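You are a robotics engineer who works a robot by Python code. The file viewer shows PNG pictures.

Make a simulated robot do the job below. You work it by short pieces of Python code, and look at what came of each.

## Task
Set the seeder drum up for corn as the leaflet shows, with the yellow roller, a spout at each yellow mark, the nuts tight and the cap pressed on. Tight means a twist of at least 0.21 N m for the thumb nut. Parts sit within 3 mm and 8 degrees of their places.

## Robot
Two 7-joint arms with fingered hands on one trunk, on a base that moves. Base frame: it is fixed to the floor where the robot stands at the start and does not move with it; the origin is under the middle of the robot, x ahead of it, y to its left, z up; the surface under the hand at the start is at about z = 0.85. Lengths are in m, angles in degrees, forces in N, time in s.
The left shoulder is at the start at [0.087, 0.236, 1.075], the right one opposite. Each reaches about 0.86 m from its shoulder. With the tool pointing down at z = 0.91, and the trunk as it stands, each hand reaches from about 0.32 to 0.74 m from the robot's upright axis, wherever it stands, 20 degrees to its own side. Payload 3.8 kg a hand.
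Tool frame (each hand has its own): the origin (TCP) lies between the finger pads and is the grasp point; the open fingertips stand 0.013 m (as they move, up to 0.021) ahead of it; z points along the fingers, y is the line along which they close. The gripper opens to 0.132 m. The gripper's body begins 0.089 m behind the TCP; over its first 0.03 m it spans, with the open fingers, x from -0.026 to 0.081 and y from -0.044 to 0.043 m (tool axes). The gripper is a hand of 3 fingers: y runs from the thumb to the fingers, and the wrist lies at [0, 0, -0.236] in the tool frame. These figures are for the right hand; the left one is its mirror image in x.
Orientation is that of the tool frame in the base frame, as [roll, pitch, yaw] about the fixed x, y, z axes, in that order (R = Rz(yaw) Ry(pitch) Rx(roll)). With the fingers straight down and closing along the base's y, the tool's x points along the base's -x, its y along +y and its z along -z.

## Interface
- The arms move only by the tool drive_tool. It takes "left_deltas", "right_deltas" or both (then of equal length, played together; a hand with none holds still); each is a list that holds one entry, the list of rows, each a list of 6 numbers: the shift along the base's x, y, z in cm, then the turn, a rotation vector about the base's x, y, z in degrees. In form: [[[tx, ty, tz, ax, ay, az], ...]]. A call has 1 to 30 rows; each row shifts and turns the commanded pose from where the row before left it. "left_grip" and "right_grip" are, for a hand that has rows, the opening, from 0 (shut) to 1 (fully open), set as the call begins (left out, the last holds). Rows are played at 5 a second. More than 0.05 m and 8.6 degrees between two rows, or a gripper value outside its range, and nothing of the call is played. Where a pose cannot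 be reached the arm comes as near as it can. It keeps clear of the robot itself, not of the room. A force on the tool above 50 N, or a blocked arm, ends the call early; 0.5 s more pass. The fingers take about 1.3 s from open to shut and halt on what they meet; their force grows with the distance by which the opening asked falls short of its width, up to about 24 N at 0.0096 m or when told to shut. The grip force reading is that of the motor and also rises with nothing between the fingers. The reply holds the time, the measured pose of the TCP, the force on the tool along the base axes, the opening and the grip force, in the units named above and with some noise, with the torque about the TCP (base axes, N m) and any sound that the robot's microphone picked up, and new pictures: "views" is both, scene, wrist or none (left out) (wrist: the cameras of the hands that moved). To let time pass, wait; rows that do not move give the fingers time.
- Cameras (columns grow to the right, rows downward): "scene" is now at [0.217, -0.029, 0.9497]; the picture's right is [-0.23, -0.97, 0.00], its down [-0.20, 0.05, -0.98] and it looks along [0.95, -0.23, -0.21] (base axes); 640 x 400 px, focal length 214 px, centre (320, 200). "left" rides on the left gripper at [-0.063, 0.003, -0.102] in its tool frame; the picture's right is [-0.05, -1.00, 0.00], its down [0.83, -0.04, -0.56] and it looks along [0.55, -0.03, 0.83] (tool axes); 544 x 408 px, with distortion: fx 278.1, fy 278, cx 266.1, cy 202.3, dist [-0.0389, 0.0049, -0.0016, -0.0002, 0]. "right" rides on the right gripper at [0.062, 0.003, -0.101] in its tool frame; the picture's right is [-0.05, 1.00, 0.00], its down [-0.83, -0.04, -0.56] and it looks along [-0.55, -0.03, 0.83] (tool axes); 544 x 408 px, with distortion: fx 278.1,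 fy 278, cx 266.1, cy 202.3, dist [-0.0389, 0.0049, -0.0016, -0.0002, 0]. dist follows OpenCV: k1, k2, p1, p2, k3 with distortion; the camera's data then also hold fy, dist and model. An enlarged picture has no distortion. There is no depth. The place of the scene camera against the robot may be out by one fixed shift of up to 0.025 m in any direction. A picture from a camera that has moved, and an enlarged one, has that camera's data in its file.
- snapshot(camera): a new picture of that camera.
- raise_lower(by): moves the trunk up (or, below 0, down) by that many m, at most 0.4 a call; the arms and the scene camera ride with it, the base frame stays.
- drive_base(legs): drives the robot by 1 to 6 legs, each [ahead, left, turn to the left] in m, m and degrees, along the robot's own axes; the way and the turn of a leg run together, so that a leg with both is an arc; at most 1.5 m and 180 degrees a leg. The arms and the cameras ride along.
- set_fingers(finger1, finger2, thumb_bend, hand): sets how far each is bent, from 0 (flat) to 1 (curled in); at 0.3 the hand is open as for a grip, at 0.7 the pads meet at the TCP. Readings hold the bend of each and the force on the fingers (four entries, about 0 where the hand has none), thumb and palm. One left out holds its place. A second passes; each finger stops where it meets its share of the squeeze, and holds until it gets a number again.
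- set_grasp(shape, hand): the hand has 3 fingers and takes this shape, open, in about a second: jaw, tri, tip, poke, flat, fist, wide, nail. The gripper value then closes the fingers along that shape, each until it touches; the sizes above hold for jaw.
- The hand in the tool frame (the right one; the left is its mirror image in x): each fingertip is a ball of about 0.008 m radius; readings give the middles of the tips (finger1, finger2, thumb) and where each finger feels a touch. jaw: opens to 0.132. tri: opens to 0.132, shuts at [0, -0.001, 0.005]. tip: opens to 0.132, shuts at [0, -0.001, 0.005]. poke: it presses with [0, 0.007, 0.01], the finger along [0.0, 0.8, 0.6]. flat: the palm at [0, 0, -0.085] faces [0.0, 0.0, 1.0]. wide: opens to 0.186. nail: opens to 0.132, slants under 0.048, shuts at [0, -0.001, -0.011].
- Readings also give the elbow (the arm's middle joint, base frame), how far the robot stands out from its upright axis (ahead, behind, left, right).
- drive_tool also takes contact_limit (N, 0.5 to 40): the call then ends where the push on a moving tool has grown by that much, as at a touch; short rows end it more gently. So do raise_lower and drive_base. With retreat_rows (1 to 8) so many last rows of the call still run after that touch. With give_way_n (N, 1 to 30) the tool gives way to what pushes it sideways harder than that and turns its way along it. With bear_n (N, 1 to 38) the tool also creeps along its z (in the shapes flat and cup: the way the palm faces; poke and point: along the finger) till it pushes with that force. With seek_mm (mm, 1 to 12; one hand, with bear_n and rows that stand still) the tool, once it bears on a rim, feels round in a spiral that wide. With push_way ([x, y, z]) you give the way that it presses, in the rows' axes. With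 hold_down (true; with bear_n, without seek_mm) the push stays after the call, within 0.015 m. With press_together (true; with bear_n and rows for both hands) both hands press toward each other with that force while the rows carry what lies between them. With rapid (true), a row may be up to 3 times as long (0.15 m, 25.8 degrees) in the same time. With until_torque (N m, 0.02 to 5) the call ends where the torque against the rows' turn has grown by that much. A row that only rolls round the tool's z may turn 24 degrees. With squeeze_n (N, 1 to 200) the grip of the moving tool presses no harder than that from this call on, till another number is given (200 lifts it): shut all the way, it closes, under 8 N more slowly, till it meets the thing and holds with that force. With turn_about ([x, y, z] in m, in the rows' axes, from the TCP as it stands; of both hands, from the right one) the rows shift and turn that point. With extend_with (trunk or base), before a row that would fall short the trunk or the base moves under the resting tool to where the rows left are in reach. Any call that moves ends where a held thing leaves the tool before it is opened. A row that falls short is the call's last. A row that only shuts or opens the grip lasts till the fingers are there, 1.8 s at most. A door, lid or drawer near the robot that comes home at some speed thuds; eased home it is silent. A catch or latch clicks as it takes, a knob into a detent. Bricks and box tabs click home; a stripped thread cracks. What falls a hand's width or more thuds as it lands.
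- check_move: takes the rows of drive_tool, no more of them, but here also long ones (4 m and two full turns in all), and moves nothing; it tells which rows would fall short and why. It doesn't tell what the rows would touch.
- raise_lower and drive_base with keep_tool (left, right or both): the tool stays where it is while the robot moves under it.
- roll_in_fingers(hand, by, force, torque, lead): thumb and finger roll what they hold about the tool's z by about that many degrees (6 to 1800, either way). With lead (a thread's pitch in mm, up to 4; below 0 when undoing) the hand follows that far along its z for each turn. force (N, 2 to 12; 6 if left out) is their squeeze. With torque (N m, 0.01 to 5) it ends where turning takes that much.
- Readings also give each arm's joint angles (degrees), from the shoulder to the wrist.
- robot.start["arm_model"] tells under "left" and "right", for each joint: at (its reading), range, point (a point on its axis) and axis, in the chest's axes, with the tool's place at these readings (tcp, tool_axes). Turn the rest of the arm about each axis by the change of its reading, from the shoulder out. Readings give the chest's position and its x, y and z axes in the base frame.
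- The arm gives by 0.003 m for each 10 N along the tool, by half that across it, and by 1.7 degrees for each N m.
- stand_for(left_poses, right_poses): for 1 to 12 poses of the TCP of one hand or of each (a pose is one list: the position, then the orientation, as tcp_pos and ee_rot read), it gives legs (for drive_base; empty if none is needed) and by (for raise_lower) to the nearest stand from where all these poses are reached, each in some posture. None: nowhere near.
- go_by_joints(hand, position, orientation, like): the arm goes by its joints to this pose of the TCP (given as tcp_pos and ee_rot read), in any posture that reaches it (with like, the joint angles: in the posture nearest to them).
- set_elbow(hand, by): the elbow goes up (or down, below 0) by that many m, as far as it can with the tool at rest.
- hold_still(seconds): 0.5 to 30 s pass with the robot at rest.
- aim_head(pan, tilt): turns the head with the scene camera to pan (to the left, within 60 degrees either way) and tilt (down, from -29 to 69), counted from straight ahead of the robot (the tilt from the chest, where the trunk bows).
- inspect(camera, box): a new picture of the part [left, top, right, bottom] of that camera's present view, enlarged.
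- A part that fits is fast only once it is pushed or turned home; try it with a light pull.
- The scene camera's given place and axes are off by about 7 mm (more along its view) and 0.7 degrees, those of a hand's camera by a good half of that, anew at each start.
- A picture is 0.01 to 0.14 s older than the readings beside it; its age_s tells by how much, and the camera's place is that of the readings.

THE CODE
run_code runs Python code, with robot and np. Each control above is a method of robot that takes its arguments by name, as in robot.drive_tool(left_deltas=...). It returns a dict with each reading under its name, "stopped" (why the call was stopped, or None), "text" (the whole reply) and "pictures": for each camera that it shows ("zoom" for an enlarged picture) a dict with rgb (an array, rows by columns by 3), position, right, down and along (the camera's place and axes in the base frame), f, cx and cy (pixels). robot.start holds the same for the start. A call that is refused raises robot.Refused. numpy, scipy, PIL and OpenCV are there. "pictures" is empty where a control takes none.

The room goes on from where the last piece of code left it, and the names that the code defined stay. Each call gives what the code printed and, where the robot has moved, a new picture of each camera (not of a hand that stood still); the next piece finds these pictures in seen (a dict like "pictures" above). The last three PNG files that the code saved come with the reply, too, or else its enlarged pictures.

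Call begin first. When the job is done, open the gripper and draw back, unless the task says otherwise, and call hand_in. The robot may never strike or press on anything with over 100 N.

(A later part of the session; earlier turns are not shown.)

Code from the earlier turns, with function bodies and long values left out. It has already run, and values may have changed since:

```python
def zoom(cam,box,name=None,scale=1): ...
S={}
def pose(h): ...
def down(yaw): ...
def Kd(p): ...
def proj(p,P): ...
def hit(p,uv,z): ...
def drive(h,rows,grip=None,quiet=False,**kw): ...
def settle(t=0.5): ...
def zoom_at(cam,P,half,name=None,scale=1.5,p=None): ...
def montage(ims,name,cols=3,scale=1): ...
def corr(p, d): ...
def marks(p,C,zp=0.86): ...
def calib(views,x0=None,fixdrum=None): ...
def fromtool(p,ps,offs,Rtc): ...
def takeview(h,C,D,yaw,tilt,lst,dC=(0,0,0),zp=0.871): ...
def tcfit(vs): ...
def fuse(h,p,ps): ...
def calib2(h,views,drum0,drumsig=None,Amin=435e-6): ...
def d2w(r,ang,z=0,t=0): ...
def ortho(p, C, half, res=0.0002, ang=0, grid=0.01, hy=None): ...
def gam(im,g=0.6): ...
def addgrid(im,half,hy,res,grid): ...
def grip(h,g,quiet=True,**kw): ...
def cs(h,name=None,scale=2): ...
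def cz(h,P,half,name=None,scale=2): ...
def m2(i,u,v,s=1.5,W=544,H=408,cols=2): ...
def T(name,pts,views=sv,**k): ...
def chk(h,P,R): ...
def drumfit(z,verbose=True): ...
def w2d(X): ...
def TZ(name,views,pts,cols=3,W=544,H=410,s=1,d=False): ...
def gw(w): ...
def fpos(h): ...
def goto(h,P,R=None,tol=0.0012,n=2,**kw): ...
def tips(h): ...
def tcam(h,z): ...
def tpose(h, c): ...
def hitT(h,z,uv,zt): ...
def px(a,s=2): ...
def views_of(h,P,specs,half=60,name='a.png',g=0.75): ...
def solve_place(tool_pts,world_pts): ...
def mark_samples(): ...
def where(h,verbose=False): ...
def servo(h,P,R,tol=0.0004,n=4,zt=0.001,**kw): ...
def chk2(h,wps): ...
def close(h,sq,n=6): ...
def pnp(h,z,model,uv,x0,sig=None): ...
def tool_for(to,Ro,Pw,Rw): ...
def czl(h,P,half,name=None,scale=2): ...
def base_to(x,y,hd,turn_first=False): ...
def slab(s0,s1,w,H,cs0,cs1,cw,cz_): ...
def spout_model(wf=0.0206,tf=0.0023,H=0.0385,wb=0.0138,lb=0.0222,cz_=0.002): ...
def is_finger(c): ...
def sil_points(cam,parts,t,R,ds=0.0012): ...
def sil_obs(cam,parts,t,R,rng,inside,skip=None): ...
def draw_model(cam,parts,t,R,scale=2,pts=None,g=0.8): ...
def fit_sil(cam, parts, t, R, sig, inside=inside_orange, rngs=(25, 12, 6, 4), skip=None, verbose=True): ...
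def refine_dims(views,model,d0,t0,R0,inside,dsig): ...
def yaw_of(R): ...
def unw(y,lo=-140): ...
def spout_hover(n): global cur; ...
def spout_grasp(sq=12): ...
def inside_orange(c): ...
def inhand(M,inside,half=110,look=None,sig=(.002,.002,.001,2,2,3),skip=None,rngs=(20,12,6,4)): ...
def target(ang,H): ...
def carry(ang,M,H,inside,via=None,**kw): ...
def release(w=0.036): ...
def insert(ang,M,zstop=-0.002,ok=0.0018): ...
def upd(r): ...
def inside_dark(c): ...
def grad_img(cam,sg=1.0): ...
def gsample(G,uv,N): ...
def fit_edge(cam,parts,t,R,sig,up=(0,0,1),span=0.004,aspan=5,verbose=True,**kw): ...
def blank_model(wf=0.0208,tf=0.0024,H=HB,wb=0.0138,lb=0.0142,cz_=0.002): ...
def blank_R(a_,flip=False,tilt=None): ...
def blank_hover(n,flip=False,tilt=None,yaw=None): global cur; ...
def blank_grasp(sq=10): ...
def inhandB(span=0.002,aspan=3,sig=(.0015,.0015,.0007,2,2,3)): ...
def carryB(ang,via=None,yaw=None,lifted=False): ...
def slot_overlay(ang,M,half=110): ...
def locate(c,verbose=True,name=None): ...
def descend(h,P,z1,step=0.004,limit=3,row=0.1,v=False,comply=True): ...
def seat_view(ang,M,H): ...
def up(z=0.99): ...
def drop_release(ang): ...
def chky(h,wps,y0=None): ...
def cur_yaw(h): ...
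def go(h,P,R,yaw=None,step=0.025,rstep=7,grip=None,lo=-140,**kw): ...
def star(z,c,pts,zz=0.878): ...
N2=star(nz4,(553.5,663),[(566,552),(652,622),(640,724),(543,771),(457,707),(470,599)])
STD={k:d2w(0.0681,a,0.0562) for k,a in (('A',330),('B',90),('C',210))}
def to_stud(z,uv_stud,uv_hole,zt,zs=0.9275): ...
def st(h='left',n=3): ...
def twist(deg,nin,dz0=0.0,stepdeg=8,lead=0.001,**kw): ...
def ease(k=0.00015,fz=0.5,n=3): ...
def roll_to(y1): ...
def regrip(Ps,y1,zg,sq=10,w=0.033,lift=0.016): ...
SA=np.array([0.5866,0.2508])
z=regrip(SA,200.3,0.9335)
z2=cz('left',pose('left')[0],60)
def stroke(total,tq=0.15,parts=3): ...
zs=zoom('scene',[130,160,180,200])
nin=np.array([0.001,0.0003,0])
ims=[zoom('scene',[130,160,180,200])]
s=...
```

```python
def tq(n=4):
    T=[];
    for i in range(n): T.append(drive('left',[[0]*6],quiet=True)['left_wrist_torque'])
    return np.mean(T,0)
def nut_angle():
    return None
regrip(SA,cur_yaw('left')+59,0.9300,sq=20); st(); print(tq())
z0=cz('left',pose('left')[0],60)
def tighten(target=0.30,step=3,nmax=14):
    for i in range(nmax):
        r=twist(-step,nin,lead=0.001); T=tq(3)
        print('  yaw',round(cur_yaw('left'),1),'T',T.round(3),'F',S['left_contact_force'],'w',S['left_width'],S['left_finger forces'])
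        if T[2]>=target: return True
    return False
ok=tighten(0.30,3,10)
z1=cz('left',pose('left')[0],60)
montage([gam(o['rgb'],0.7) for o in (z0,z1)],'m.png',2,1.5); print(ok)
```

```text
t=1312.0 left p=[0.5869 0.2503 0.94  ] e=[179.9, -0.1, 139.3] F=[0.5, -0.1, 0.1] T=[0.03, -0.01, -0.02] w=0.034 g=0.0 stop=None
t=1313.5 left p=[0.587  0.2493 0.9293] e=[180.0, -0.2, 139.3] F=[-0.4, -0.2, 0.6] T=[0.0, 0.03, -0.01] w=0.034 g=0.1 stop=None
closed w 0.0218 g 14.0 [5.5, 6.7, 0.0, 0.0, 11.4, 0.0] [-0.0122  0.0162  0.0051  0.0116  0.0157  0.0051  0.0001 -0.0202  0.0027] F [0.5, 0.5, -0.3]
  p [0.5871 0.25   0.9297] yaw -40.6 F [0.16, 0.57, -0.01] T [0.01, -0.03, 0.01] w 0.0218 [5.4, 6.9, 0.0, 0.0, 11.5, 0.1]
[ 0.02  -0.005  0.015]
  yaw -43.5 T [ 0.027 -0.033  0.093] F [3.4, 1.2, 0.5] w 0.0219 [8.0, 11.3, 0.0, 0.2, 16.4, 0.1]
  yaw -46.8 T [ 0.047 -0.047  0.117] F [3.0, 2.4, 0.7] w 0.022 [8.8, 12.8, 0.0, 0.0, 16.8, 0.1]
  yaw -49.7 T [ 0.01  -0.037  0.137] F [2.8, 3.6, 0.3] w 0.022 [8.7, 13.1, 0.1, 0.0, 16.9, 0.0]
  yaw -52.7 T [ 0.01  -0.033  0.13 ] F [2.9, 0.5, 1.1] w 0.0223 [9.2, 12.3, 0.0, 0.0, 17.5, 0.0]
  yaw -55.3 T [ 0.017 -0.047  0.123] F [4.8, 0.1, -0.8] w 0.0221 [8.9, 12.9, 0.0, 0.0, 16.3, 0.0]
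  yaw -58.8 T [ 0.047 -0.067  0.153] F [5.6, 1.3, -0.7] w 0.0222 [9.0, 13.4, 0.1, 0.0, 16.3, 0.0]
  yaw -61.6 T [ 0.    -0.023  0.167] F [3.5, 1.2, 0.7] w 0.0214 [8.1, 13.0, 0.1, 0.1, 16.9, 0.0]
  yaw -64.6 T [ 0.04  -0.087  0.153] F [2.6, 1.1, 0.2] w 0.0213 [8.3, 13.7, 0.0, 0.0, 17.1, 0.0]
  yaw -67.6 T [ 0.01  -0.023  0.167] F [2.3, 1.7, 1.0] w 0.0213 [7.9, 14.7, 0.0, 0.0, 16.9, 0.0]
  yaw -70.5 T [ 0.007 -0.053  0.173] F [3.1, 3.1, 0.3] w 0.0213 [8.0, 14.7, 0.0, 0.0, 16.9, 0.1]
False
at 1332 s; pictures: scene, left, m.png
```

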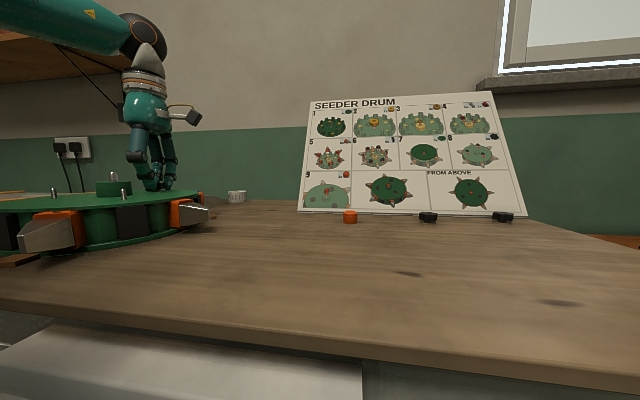

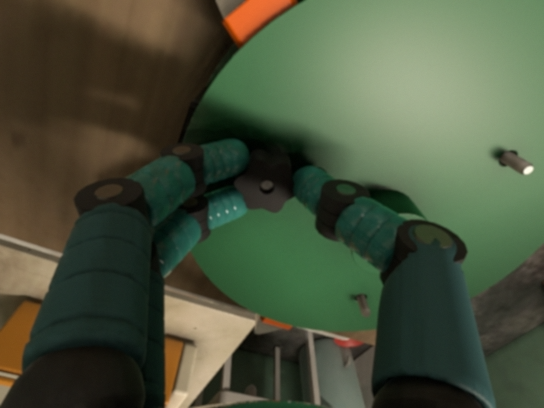

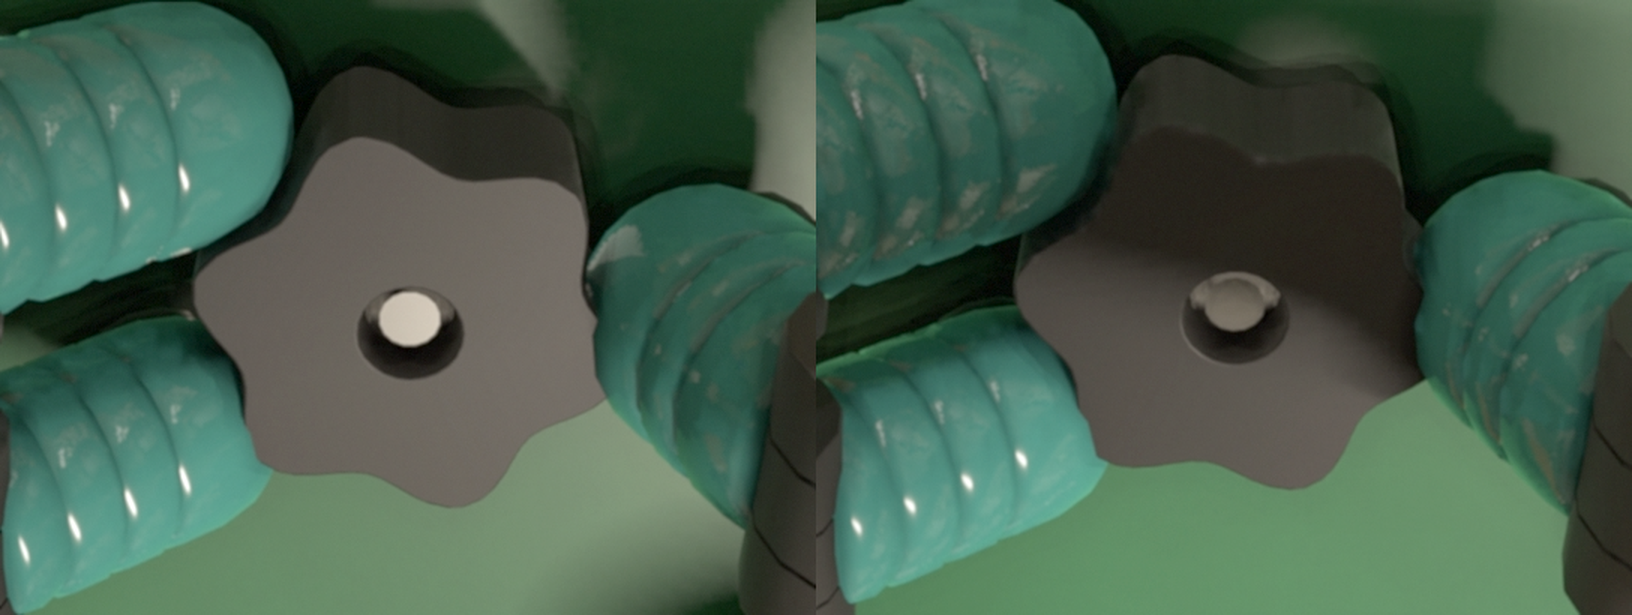

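```python
st(); ease()
ok=tighten(0.29,4,10)
z2=cz('left',pose('left')[0],60)
montage([gam(o['rgb'],0.7) for o in (z1,z2)],'m.png',2,1.5); print(ok,S['left_joint angles'])
```

```text
p [0.5865 0.2497 0.9298] yaw -70.5 F [3.03, 2.53, 0.62] T [-0.03, -0.03, 0.18] w 0.0213 [8.0, 14.8, 0.0, 0.1, 16.9, 0.0]
  p [0.5867 0.2499 0.9299] yaw -70.6 F [1.49, 0.82, 0.89] T [0.0, -0.03, 0.16] w 0.0217 [7.6, 13.7, 0.0, 0.0, 18.1, 0.0]
  yaw -74.5 T [-0.043 -0.013  0.187] F [0.3, 0.7, 0.2] w 0.0212 [7.4, 14.4, 0.0, 0.0, 19.0, 0.1]
  yaw -78.8 T [-0.027 -0.03   0.173] F [2.7, 0.2, 0.7] w 0.0212 [8.0, 15.2, 0.0, 0.1, 18.2, 0.0]
  yaw -82.5 T [-0.03  -0.027  0.22 ] F [4.8, -1.7, 0.2] w 0.0211 [8.6, 15.7, 0.0, 0.1, 17.4, 0.0]
  yaw -86.4 T [-0.037 -0.027  0.237] F [4.2, 1.5, 0.0] w 0.0211 [8.3, 16.7, 0.0, 0.0, 17.0, 0.1]
  yaw -90.5 T [-0.03  -0.037  0.23 ] F [5.4, 0.8, 0.3] w 0.0211 [8.3, 17.0, 0.0, 0.1, 17.1, 0.0]
  yaw -94.1 T [-0.013  0.02   0.233] F [3.2, -0.5, -0.3] w 0.0215 [8.3, 16.3, 0.0, 0.1, 17.9, 0.0]
  yaw -98.4 T [-0.017  0.     0.25 ] F [4.5, -0.2, 0.1] w 0.0215 [8.5, 17.2, 0.0, 0.1, 17.4, 0.1]
  yaw -102.5 T [-0.007 -0.013  0.247] F [4.8, 0.6, 1.1] w 0.0215 [8.3, 17.8, 0.1, 0.0, 17.2, 0.0]
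  yaw -106.4 T [ 0.007 -0.007  0.257] F [4.5, 3.0, 1.5] w 0.0216 [8.4, 18.2, 0.0, 0.0, 17.2, 0.0]
  yaw -110.4 T [-0.027 -0.027  0.197] F [6.0, 1.7, 0.3] w 0.0217 [9.3, 16.9, 0.0, 0.1, 14.3, 0.1]
False [130.8, 121.4, -100.7, 108.9, -77.3, 91.2, -163.1]
at 1349 s; pictures: scene, left, m.png
```

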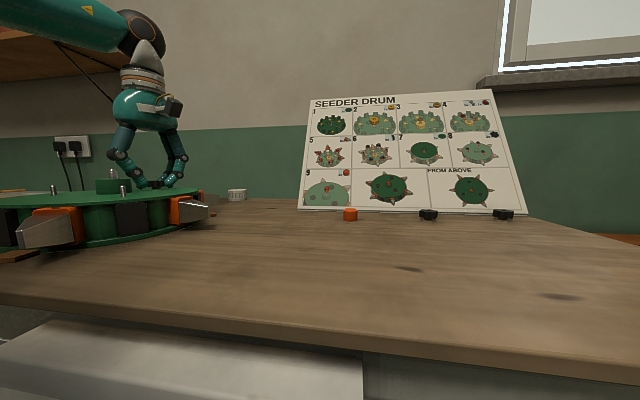

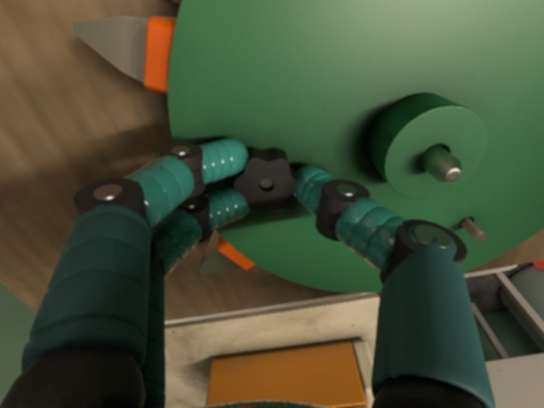

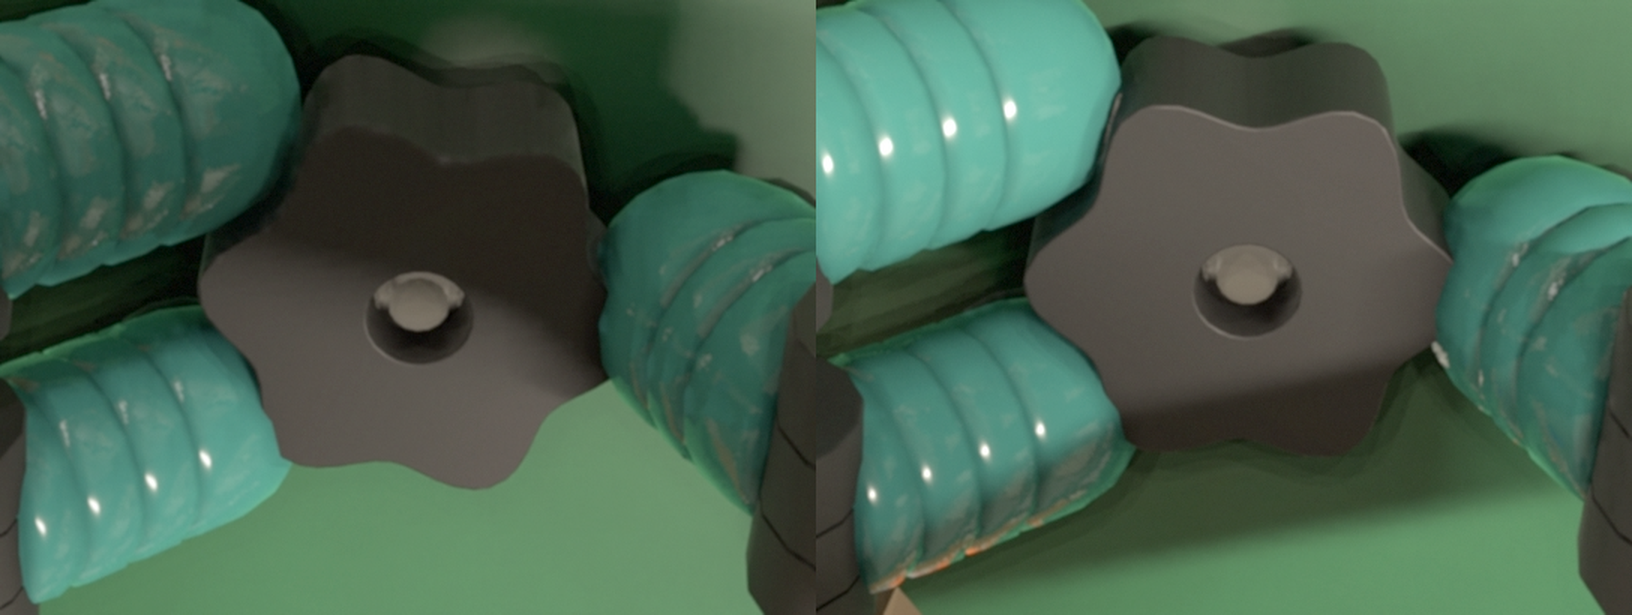

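```python
def lobe_phase(z,c,pts,zz):
    C=hit(z,c,zz); a=[np.degrees(np.arctan2(*(hit(z,q,zz)-C)[1::-1])) for q in pts]
    ph=np.degrees(np.angle(np.mean(np.exp(1j*np.radians(6*np.array(a))))))/6; return C,ph%60,np.round(np.array(a)%60,1)
f=lambda u,v:(u/1.5-544,v/1.5)
C,ph,al=lobe_phase(z2,f(1247,290),[f(1026,280),f(1150,108),f(1372,115),f(1345,450),f(1140,446)],0.9293); print(C,ph,al)
# valley toward the thumb: lobes lie along tool x, so yaw = lobe phase (mod 60)
y1=ph-60 if ph>30 else ph; print(y1)
z0=regrip(SA,y1,0.9295,sq=200); st(n=5); print(tq())
z1=cz('left',pose('left')[0],60)
montage([gam(o['rgb'],0.7) for o in (z0,z1)],'m.png',2,1.5)
```

```text
[0.5853 0.2514 0.9293] 40.26448444405477 [39.8 37.6 41.  40.8 42.1]
-19.735515555945227
t=1355.8 left p=[0.5867 0.2492 0.9399] e=[179.9, -0.2, 160.1] F=[0.6, 0.2, -0.1] T=[-0.02, -0.03, -0.03] w=0.0316 g=0.0 stop=None
t=1358.7 left p=[0.5872 0.2499 0.9289] e=[179.8, -0.4, 160.1] F=[-0.3, -0.5, 0.1] T=[0.0, -0.01, 0.03] w=0.0316 g=0.1 stop=None
closed w 0.0205 g 24.8 [11.6, 11.0, 0.0, 0.0, 23.7, 0.0] [-0.0116  0.017   0.0047  0.0117  0.017   0.0051 -0.0001 -0.0189  0.004 ] F [-2.2, -2.7, 0.8]
  p [0.5857 0.2489 0.9282] yaw -19.9 F [-1.29, -2.52, 0.14] T [0.0, 0.02, 0.02] w 0.0205 [11.4, 11.0, 0.0, 0.0, 23.6, 0.0]
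[ 0.      0.0075 -0.0025]
at 1363 s; pictures: scene, left, m.png
```

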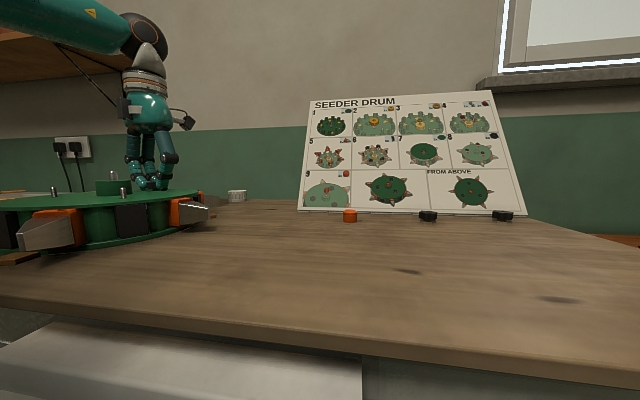

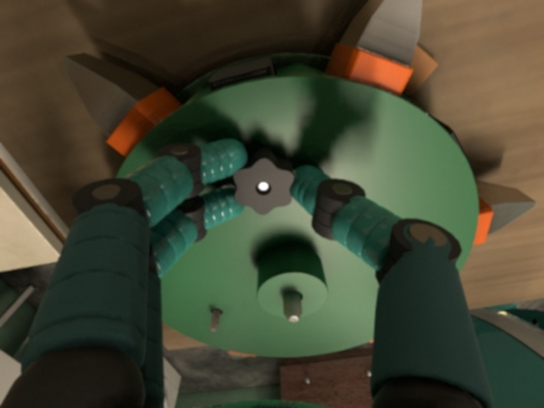

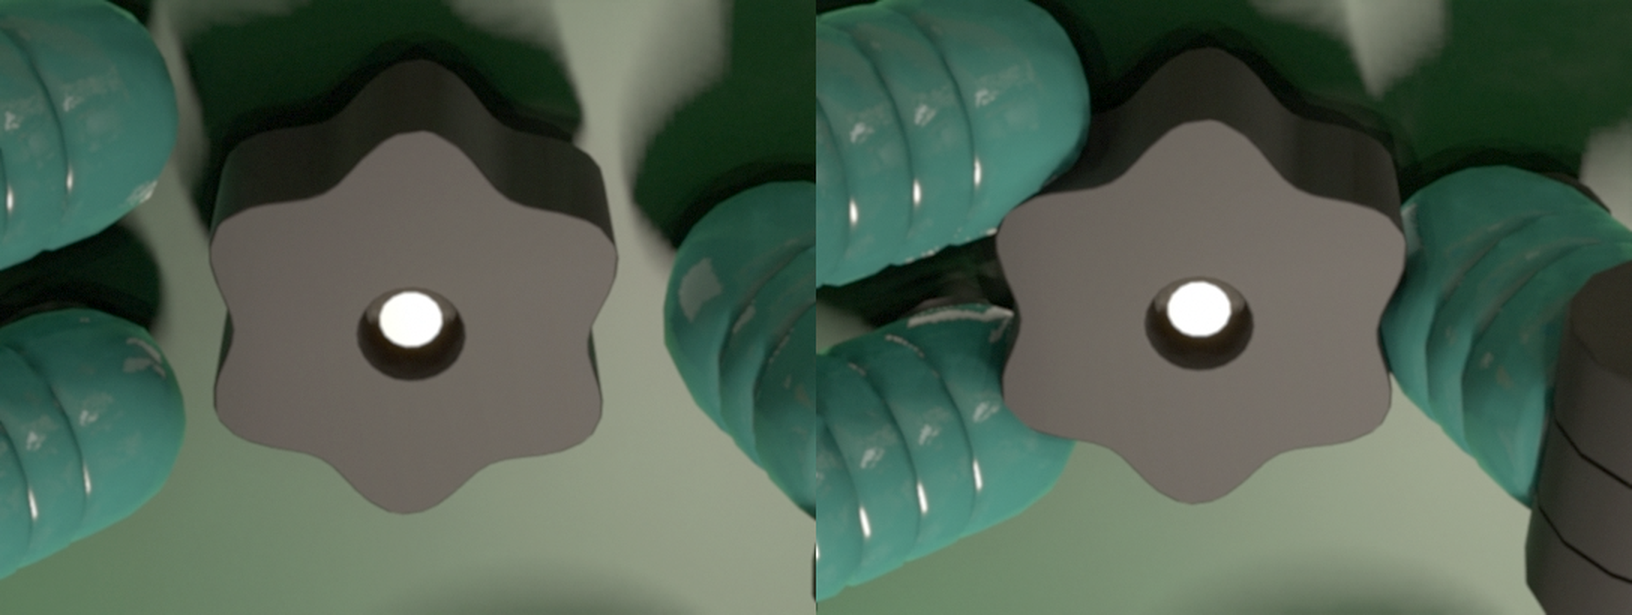

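```python
drive('left',[[-0.02,-0.03,0.04,0,0,0]],quiet=True); st()
nin=np.array([0.001,0.001,0])
ok=tighten(0.31,4,12)
z2=cz('left',pose('left')[0],60)
montage([gam(o['rgb'],0.7) for o in (z1,z2)],'m.png',2,1.5); print(ok,tq(6))
```

```text
p [0.5856 0.2489 0.9284] yaw -19.9 F [-0.4, -3.15, 0.26] T [0.01, 0.02, 0.0] w 0.0204 [11.8, 10.2, 0.1, 0.0, 23.6, 0.0]
  yaw -23.4 T [ 0.003 -0.02   0.09 ] F [0.3, -2.3, 1.0] w 0.02 [11.0, 11.5, 0.1, 0.0, 22.5, 0.0]
  yaw -27.4 T [0.   0.01 0.21] F [-2.6, -1.6, -0.4] w 0.02 [8.9, 13.8, 0.0, 0.0, 22.0, 0.0]
  yaw -31.4 T [-0.007 -0.003  0.237] F [-2.3, -1.1, -0.4] w 0.02 [8.8, 13.2, 0.0, 0.0, 22.4, 0.0]
  yaw -35.2 T [-0.003  0.013  0.273] F [-1.3, -0.4, -1.2] w 0.0203 [9.9, 13.4, 0.0, 0.0, 22.1, 0.0]
  yaw -39.2 T [0.01  0.033 0.293] F [-2.1, -1.6, -1.6] w 0.0203 [10.0, 13.8, 0.1, 0.1, 22.2, 0.0]
  yaw -43.1 T [-0.01  -0.007  0.293] F [-1.7, -0.3, -1.1] w 0.0203 [10.1, 13.6, 0.1, 0.1, 22.6, 0.0]
  yaw -47.3 T [0.027 0.017 0.29 ] F [-1.3, -1.0, -1.0] w 0.0198 [10.5, 13.7, 0.1, 0.0, 22.9, 0.0]
  yaw -50.9 T [-0.003 -0.003  0.323] F [-3.8, -1.2, -2.3] w 0.0198 [9.7, 13.9, 0.0, 0.0, 24.2, 0.0]
True [0.0033 0.0133 0.3017]
at 1377 s; pictures: scene, left, m.png
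```

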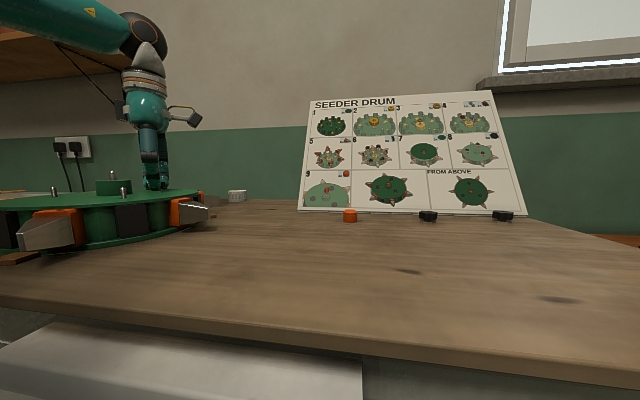

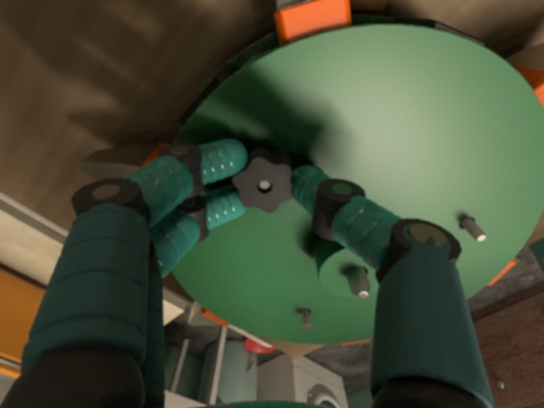

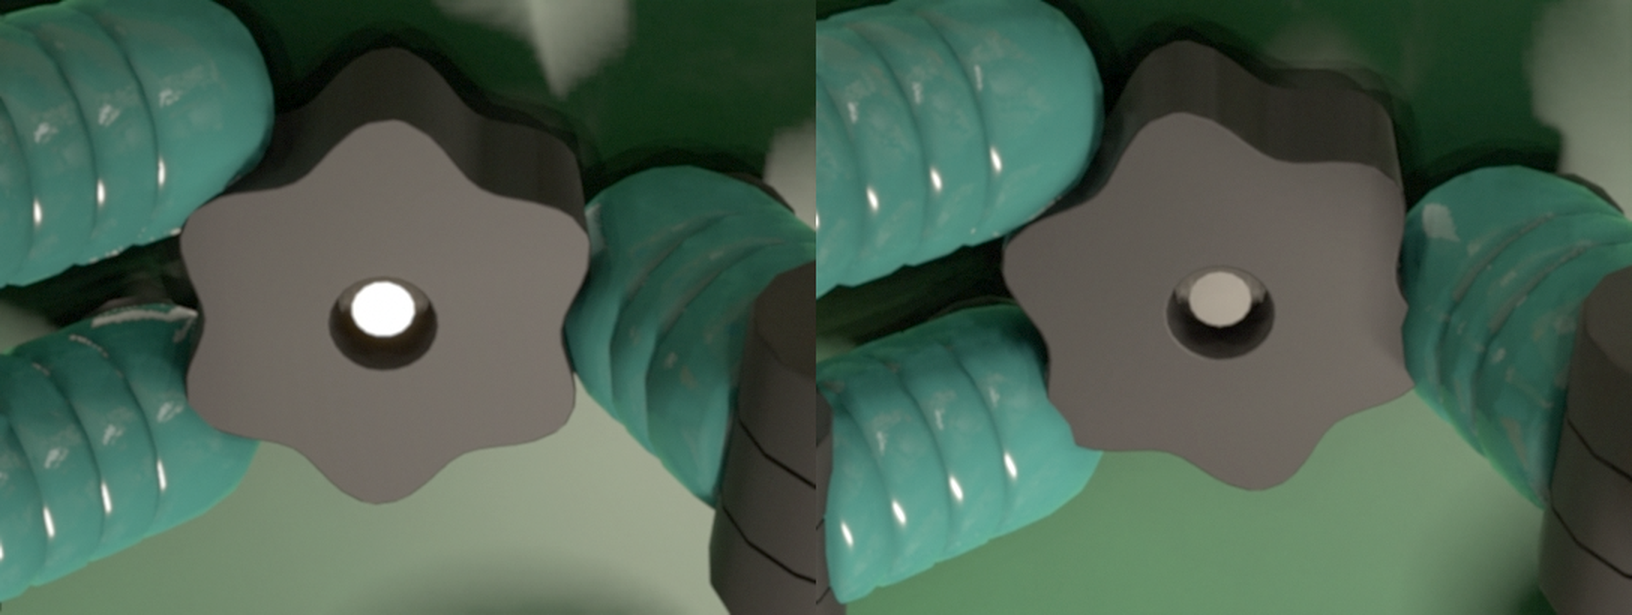

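```python
grip('left',gw(0.034)); drive('left',[[0]*6],quiet=True)
r=drive('left',[[0,0,0.4,0,0,0]]*5,quiet=True,contact_limit=4); up(0.99)
roll_to(90)
go('left',[0.54,-0.15,0.98],down(147),yaw=147)
Rn=down(147)
go('left',[N2[0],N2[1],0.93],Rn,yaw=147)
goto('left',[N2[0],N2[1],0.90],Rn,tol=0.001)
z=cz('left',N2,60,'z.png'); print(proj(z,N2)*2, S['left_joint angles'])
```

```text
t=1391.2 left p=[ 0.5996 -0.232   0.9004] e=[-179.8, -0.1, -33.1] F=[0.4, 0.6, -0.5] T=[-0.05, 0.01, 0.01] w=0.0339 g=0.0 stop=None
[[541.4508 407.7236]] [127.7, 45.5, -92.6, 75.9, -72.0, 82.7, 136.1]
at 1391 s; pictures: scene, left, z.png
```

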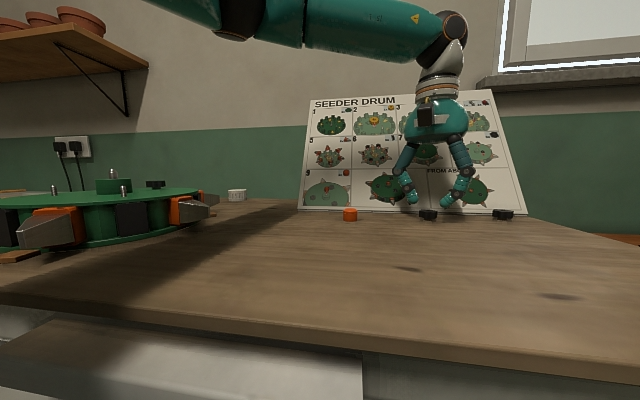

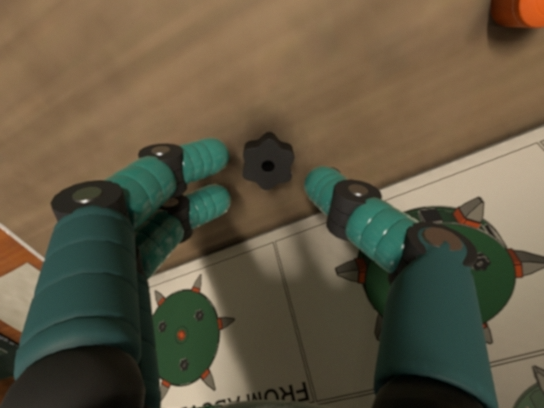

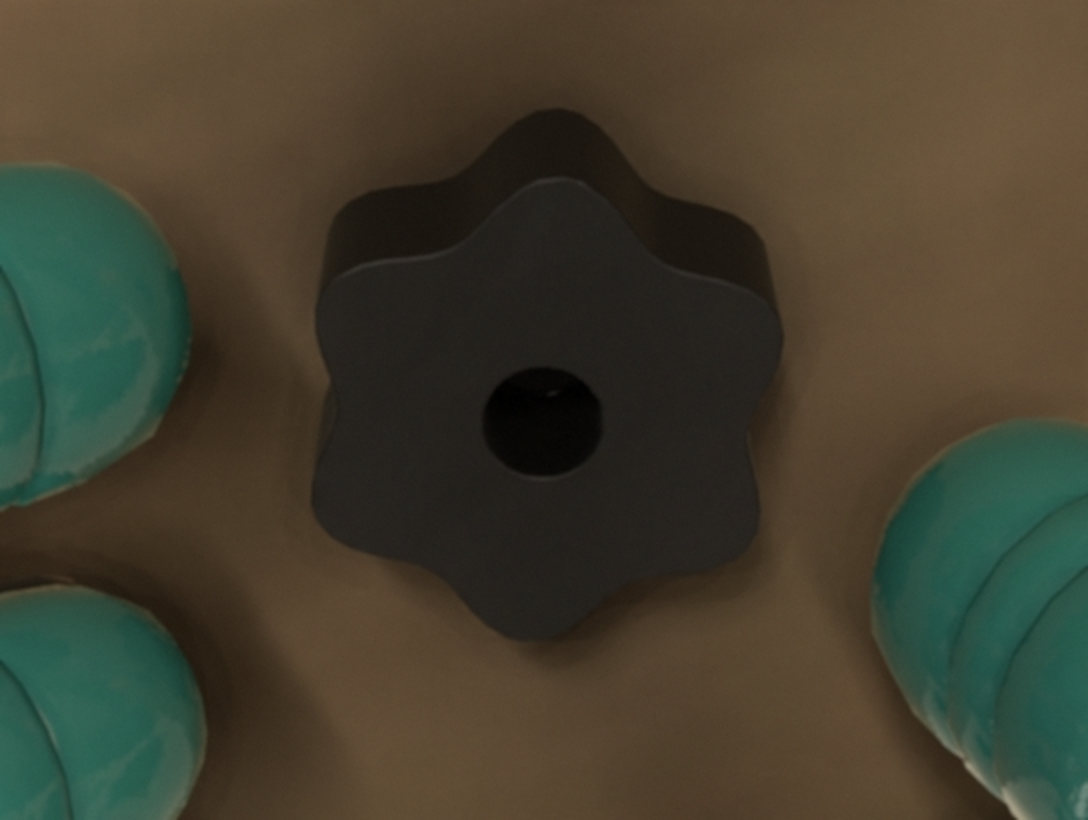

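```python
N2b=hit(z,px((543,422)),0.878); print(N2b)
r=goto('left',[N2b[0],N2b[1],0.878],Rn,tol=0.0008,step=0.005,contact_limit=3)
zg=fpos('left')[2]; zt=zg-0.878; print(zg)
r=close('left',10)
drive('left',[[0,0,0.5,0,0,0]]*6)
up(0.99)
Y0=200
print(chky('left',[(STD['B']+[0,0,0.06],Y0),(STD['B']+[0,0,0.0],Y0),(STD['B'],-100)],y0=147))
go('left',[0.52,0.05,1.0],down(170),yaw=170)
Rn=down(Y0)
go('left',STD['B']+Rn@[0.02,0,0]+[0,0,0.07],Rn,yaw=Y0)
goto('left',STD['B']+Rn@[0.02,0,0]+[0,0,0.028],Rn)
z=cz('left',(STD['B']+pose('left')[0])/2,66,'z.png'); print(proj(z,STD['B'])*2, S['left_joint angles'])
```

```text
[ 0.5998 -0.2313  0.878 ]
t=1393.0 left p=[ 0.6006 -0.2317  0.8764] e=[179.7, 0.2, -33.2] F=[0.4, -1.3, -0.2] T=[0.02, -0.05, -0.04] w=0.034 g=0.1 stop=stopped in row 5 (left hand): the force on the tool changed by as much as was asked; the commanded pose now lies on the row's line, as far along as the tool got
t=1393.0 left p=[ 0.6006 -0.2317  0.8764] e=[179.7, 0.2, -33.2] F=[0.4, -1.3, -0.2] T=[0.02, -0.05, -0.04] w=0.034 g=0.1 stop=stopped in row 5 (left hand): the force on the tool changed by as much as was asked; the commanded pose now lies on the row's line, as far along as the tool got
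0.8766830922693105
closed w 0.0223 g 9.7 [5.0, 4.2, 0.1, 0.1, 8.9, 0.0] [-0.0122  0.019   0.0051  0.0126  0.0182  0.0052 -0.0001 -0.0188  0.0044] F [-0.4, 0.4, -0.5]
t=1397.3 left p=[ 0.5989 -0.2313  0.9085] e=[179.6, 0.2, -33.1] F=[0.7, 0.0, -1.4] T=[-0.01, 0.04, 0.06] w=0.0223 g=10.0 stop=None
(16, 'every row is in reach')
t=1406.7 left p=[0.5081 0.3219 0.955 ] e=[179.8, 0.0, 20.2] F=[-0.1, 0.5, -0.6] T=[-0.01, 0.03, 0.04] w=0.0214 g=10.1 stop=None
[[559.5222 155.4217]] [117.7, 139.4, -86.4, 116.0, -73.1, 94.3, 136.9]
at 1407 s; pictures: scene, left, z.png
```

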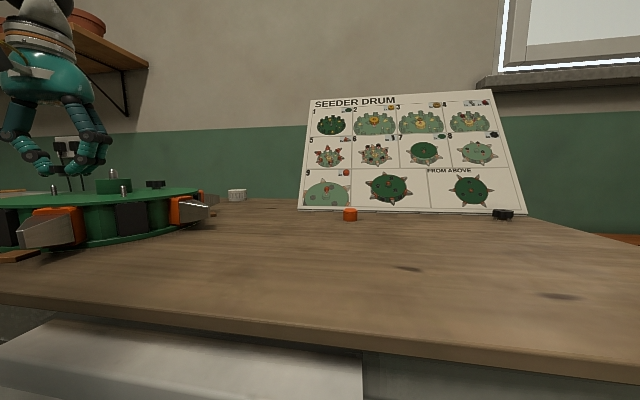

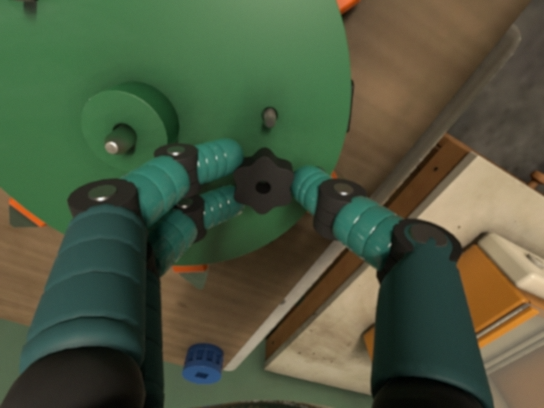

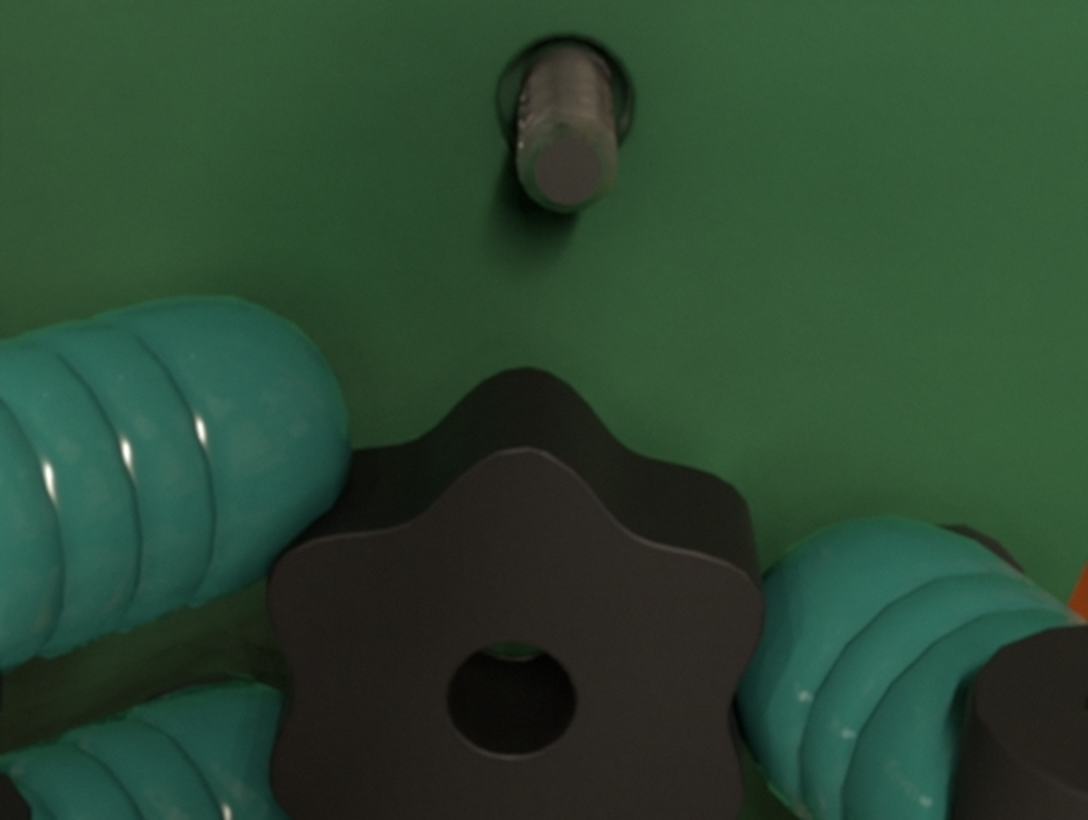

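```python
PsB,nin,d=to_stud(z,(567,169),(512,700),-0.0007)
drive('left',[list(np.array([d[0],d[1],0])*100/4)+[0,0,0]]*4+[[0,0,(d[2]+0.004)*100/3,0,0,0]]*3+[[0]*6]*2)
tp=fpos('left'); print('nut now',tp+pose('left')[1]@(nin+[0,0,0.015]))
zs=zoom('scene',[24,165,84,205],'zs.png',2)
```

```text
stud [0.489  0.3163 0.9275] nut in hand [ 0.0006  0.0012 -0.0007] shift [-0.0196 -0.0051 -0.0132]
t=1408.6 left p=[0.4879 0.3186 0.9444] e=[179.9, 0.1, 20.0] F=[-0.6, -0.8, 0.4] T=[0.0, 0.03, -0.06] w=0.0214 g=10.0 stop=None
nut now [0.4887 0.3172 0.9297]
at 1409 s; pictures: scene, left, zs.png
```

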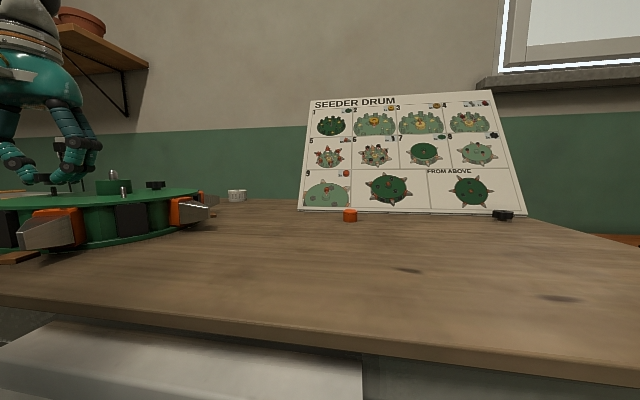

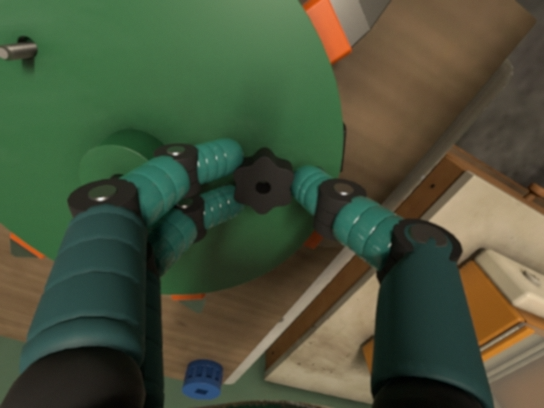

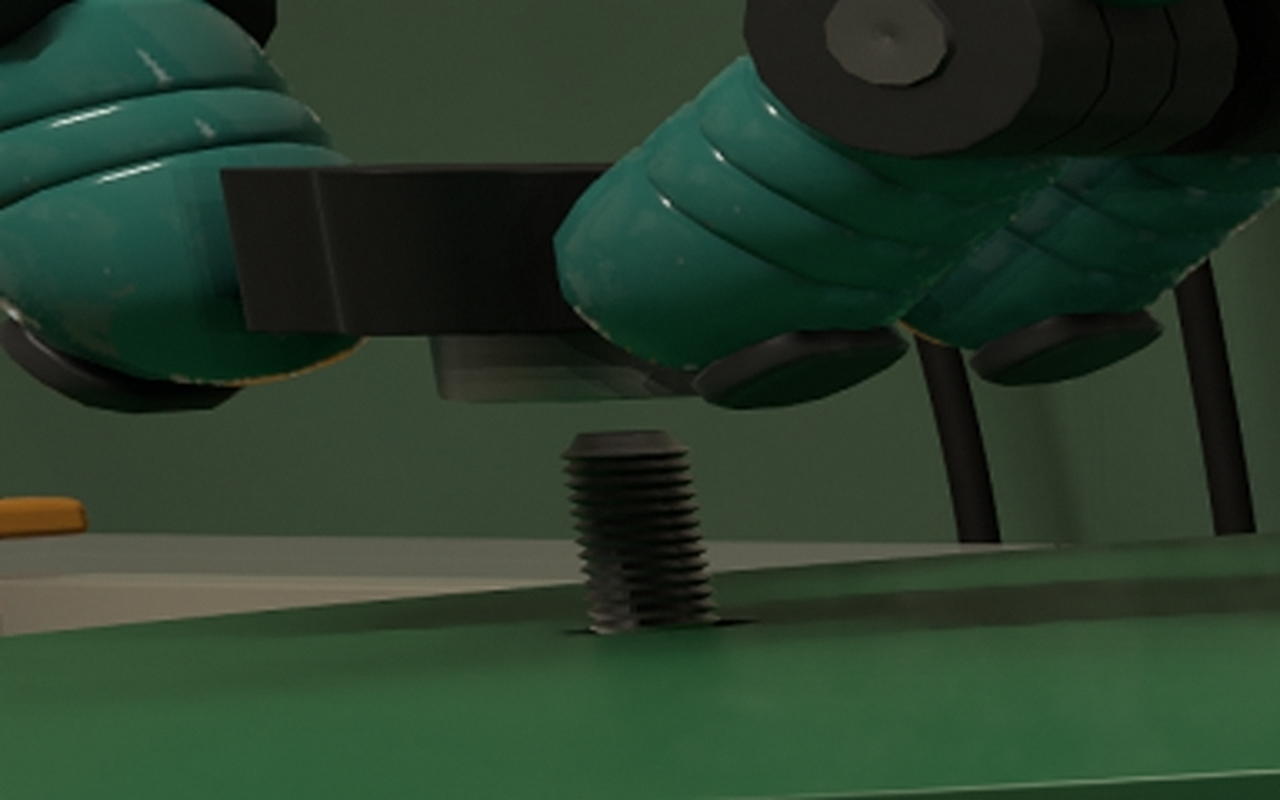

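```python
r=drive('left',[[0.06,-0.08,0,0,0,0]]+[[0]*6]+[[0,0,-0.1,0,0,0]]*15,contact_limit=2.5)
st()
zs=zoom('scene',[24,165,84,205],'zs.png',2)
z=cz('left',pose('left')[0],60,'z.png')
```

```text
t=1412.4 left p=[0.4887 0.3167 0.9323] e=[179.9, 0.2, 20.0] F=[-0.7, -0.2, -1.9] T=[0.0, 0.0, 0.01] w=0.0211 g=10.0 stop=stopped in row 16 (left hand): the force on the tool changed by as much as was asked; the commanded pose now lies on the row's line, as far along as the tool got
  p [0.4877 0.3182 0.9325] yaw 200.0 F [0.09, 0.35, -1.74] T [0.02, -0.03, 0.04] w 0.0211 [5.3, 4.5, 0.0, 0.0, 8.5, 0.0]
at 1413 s; pictures: scene, left, zs.png, z.png
```

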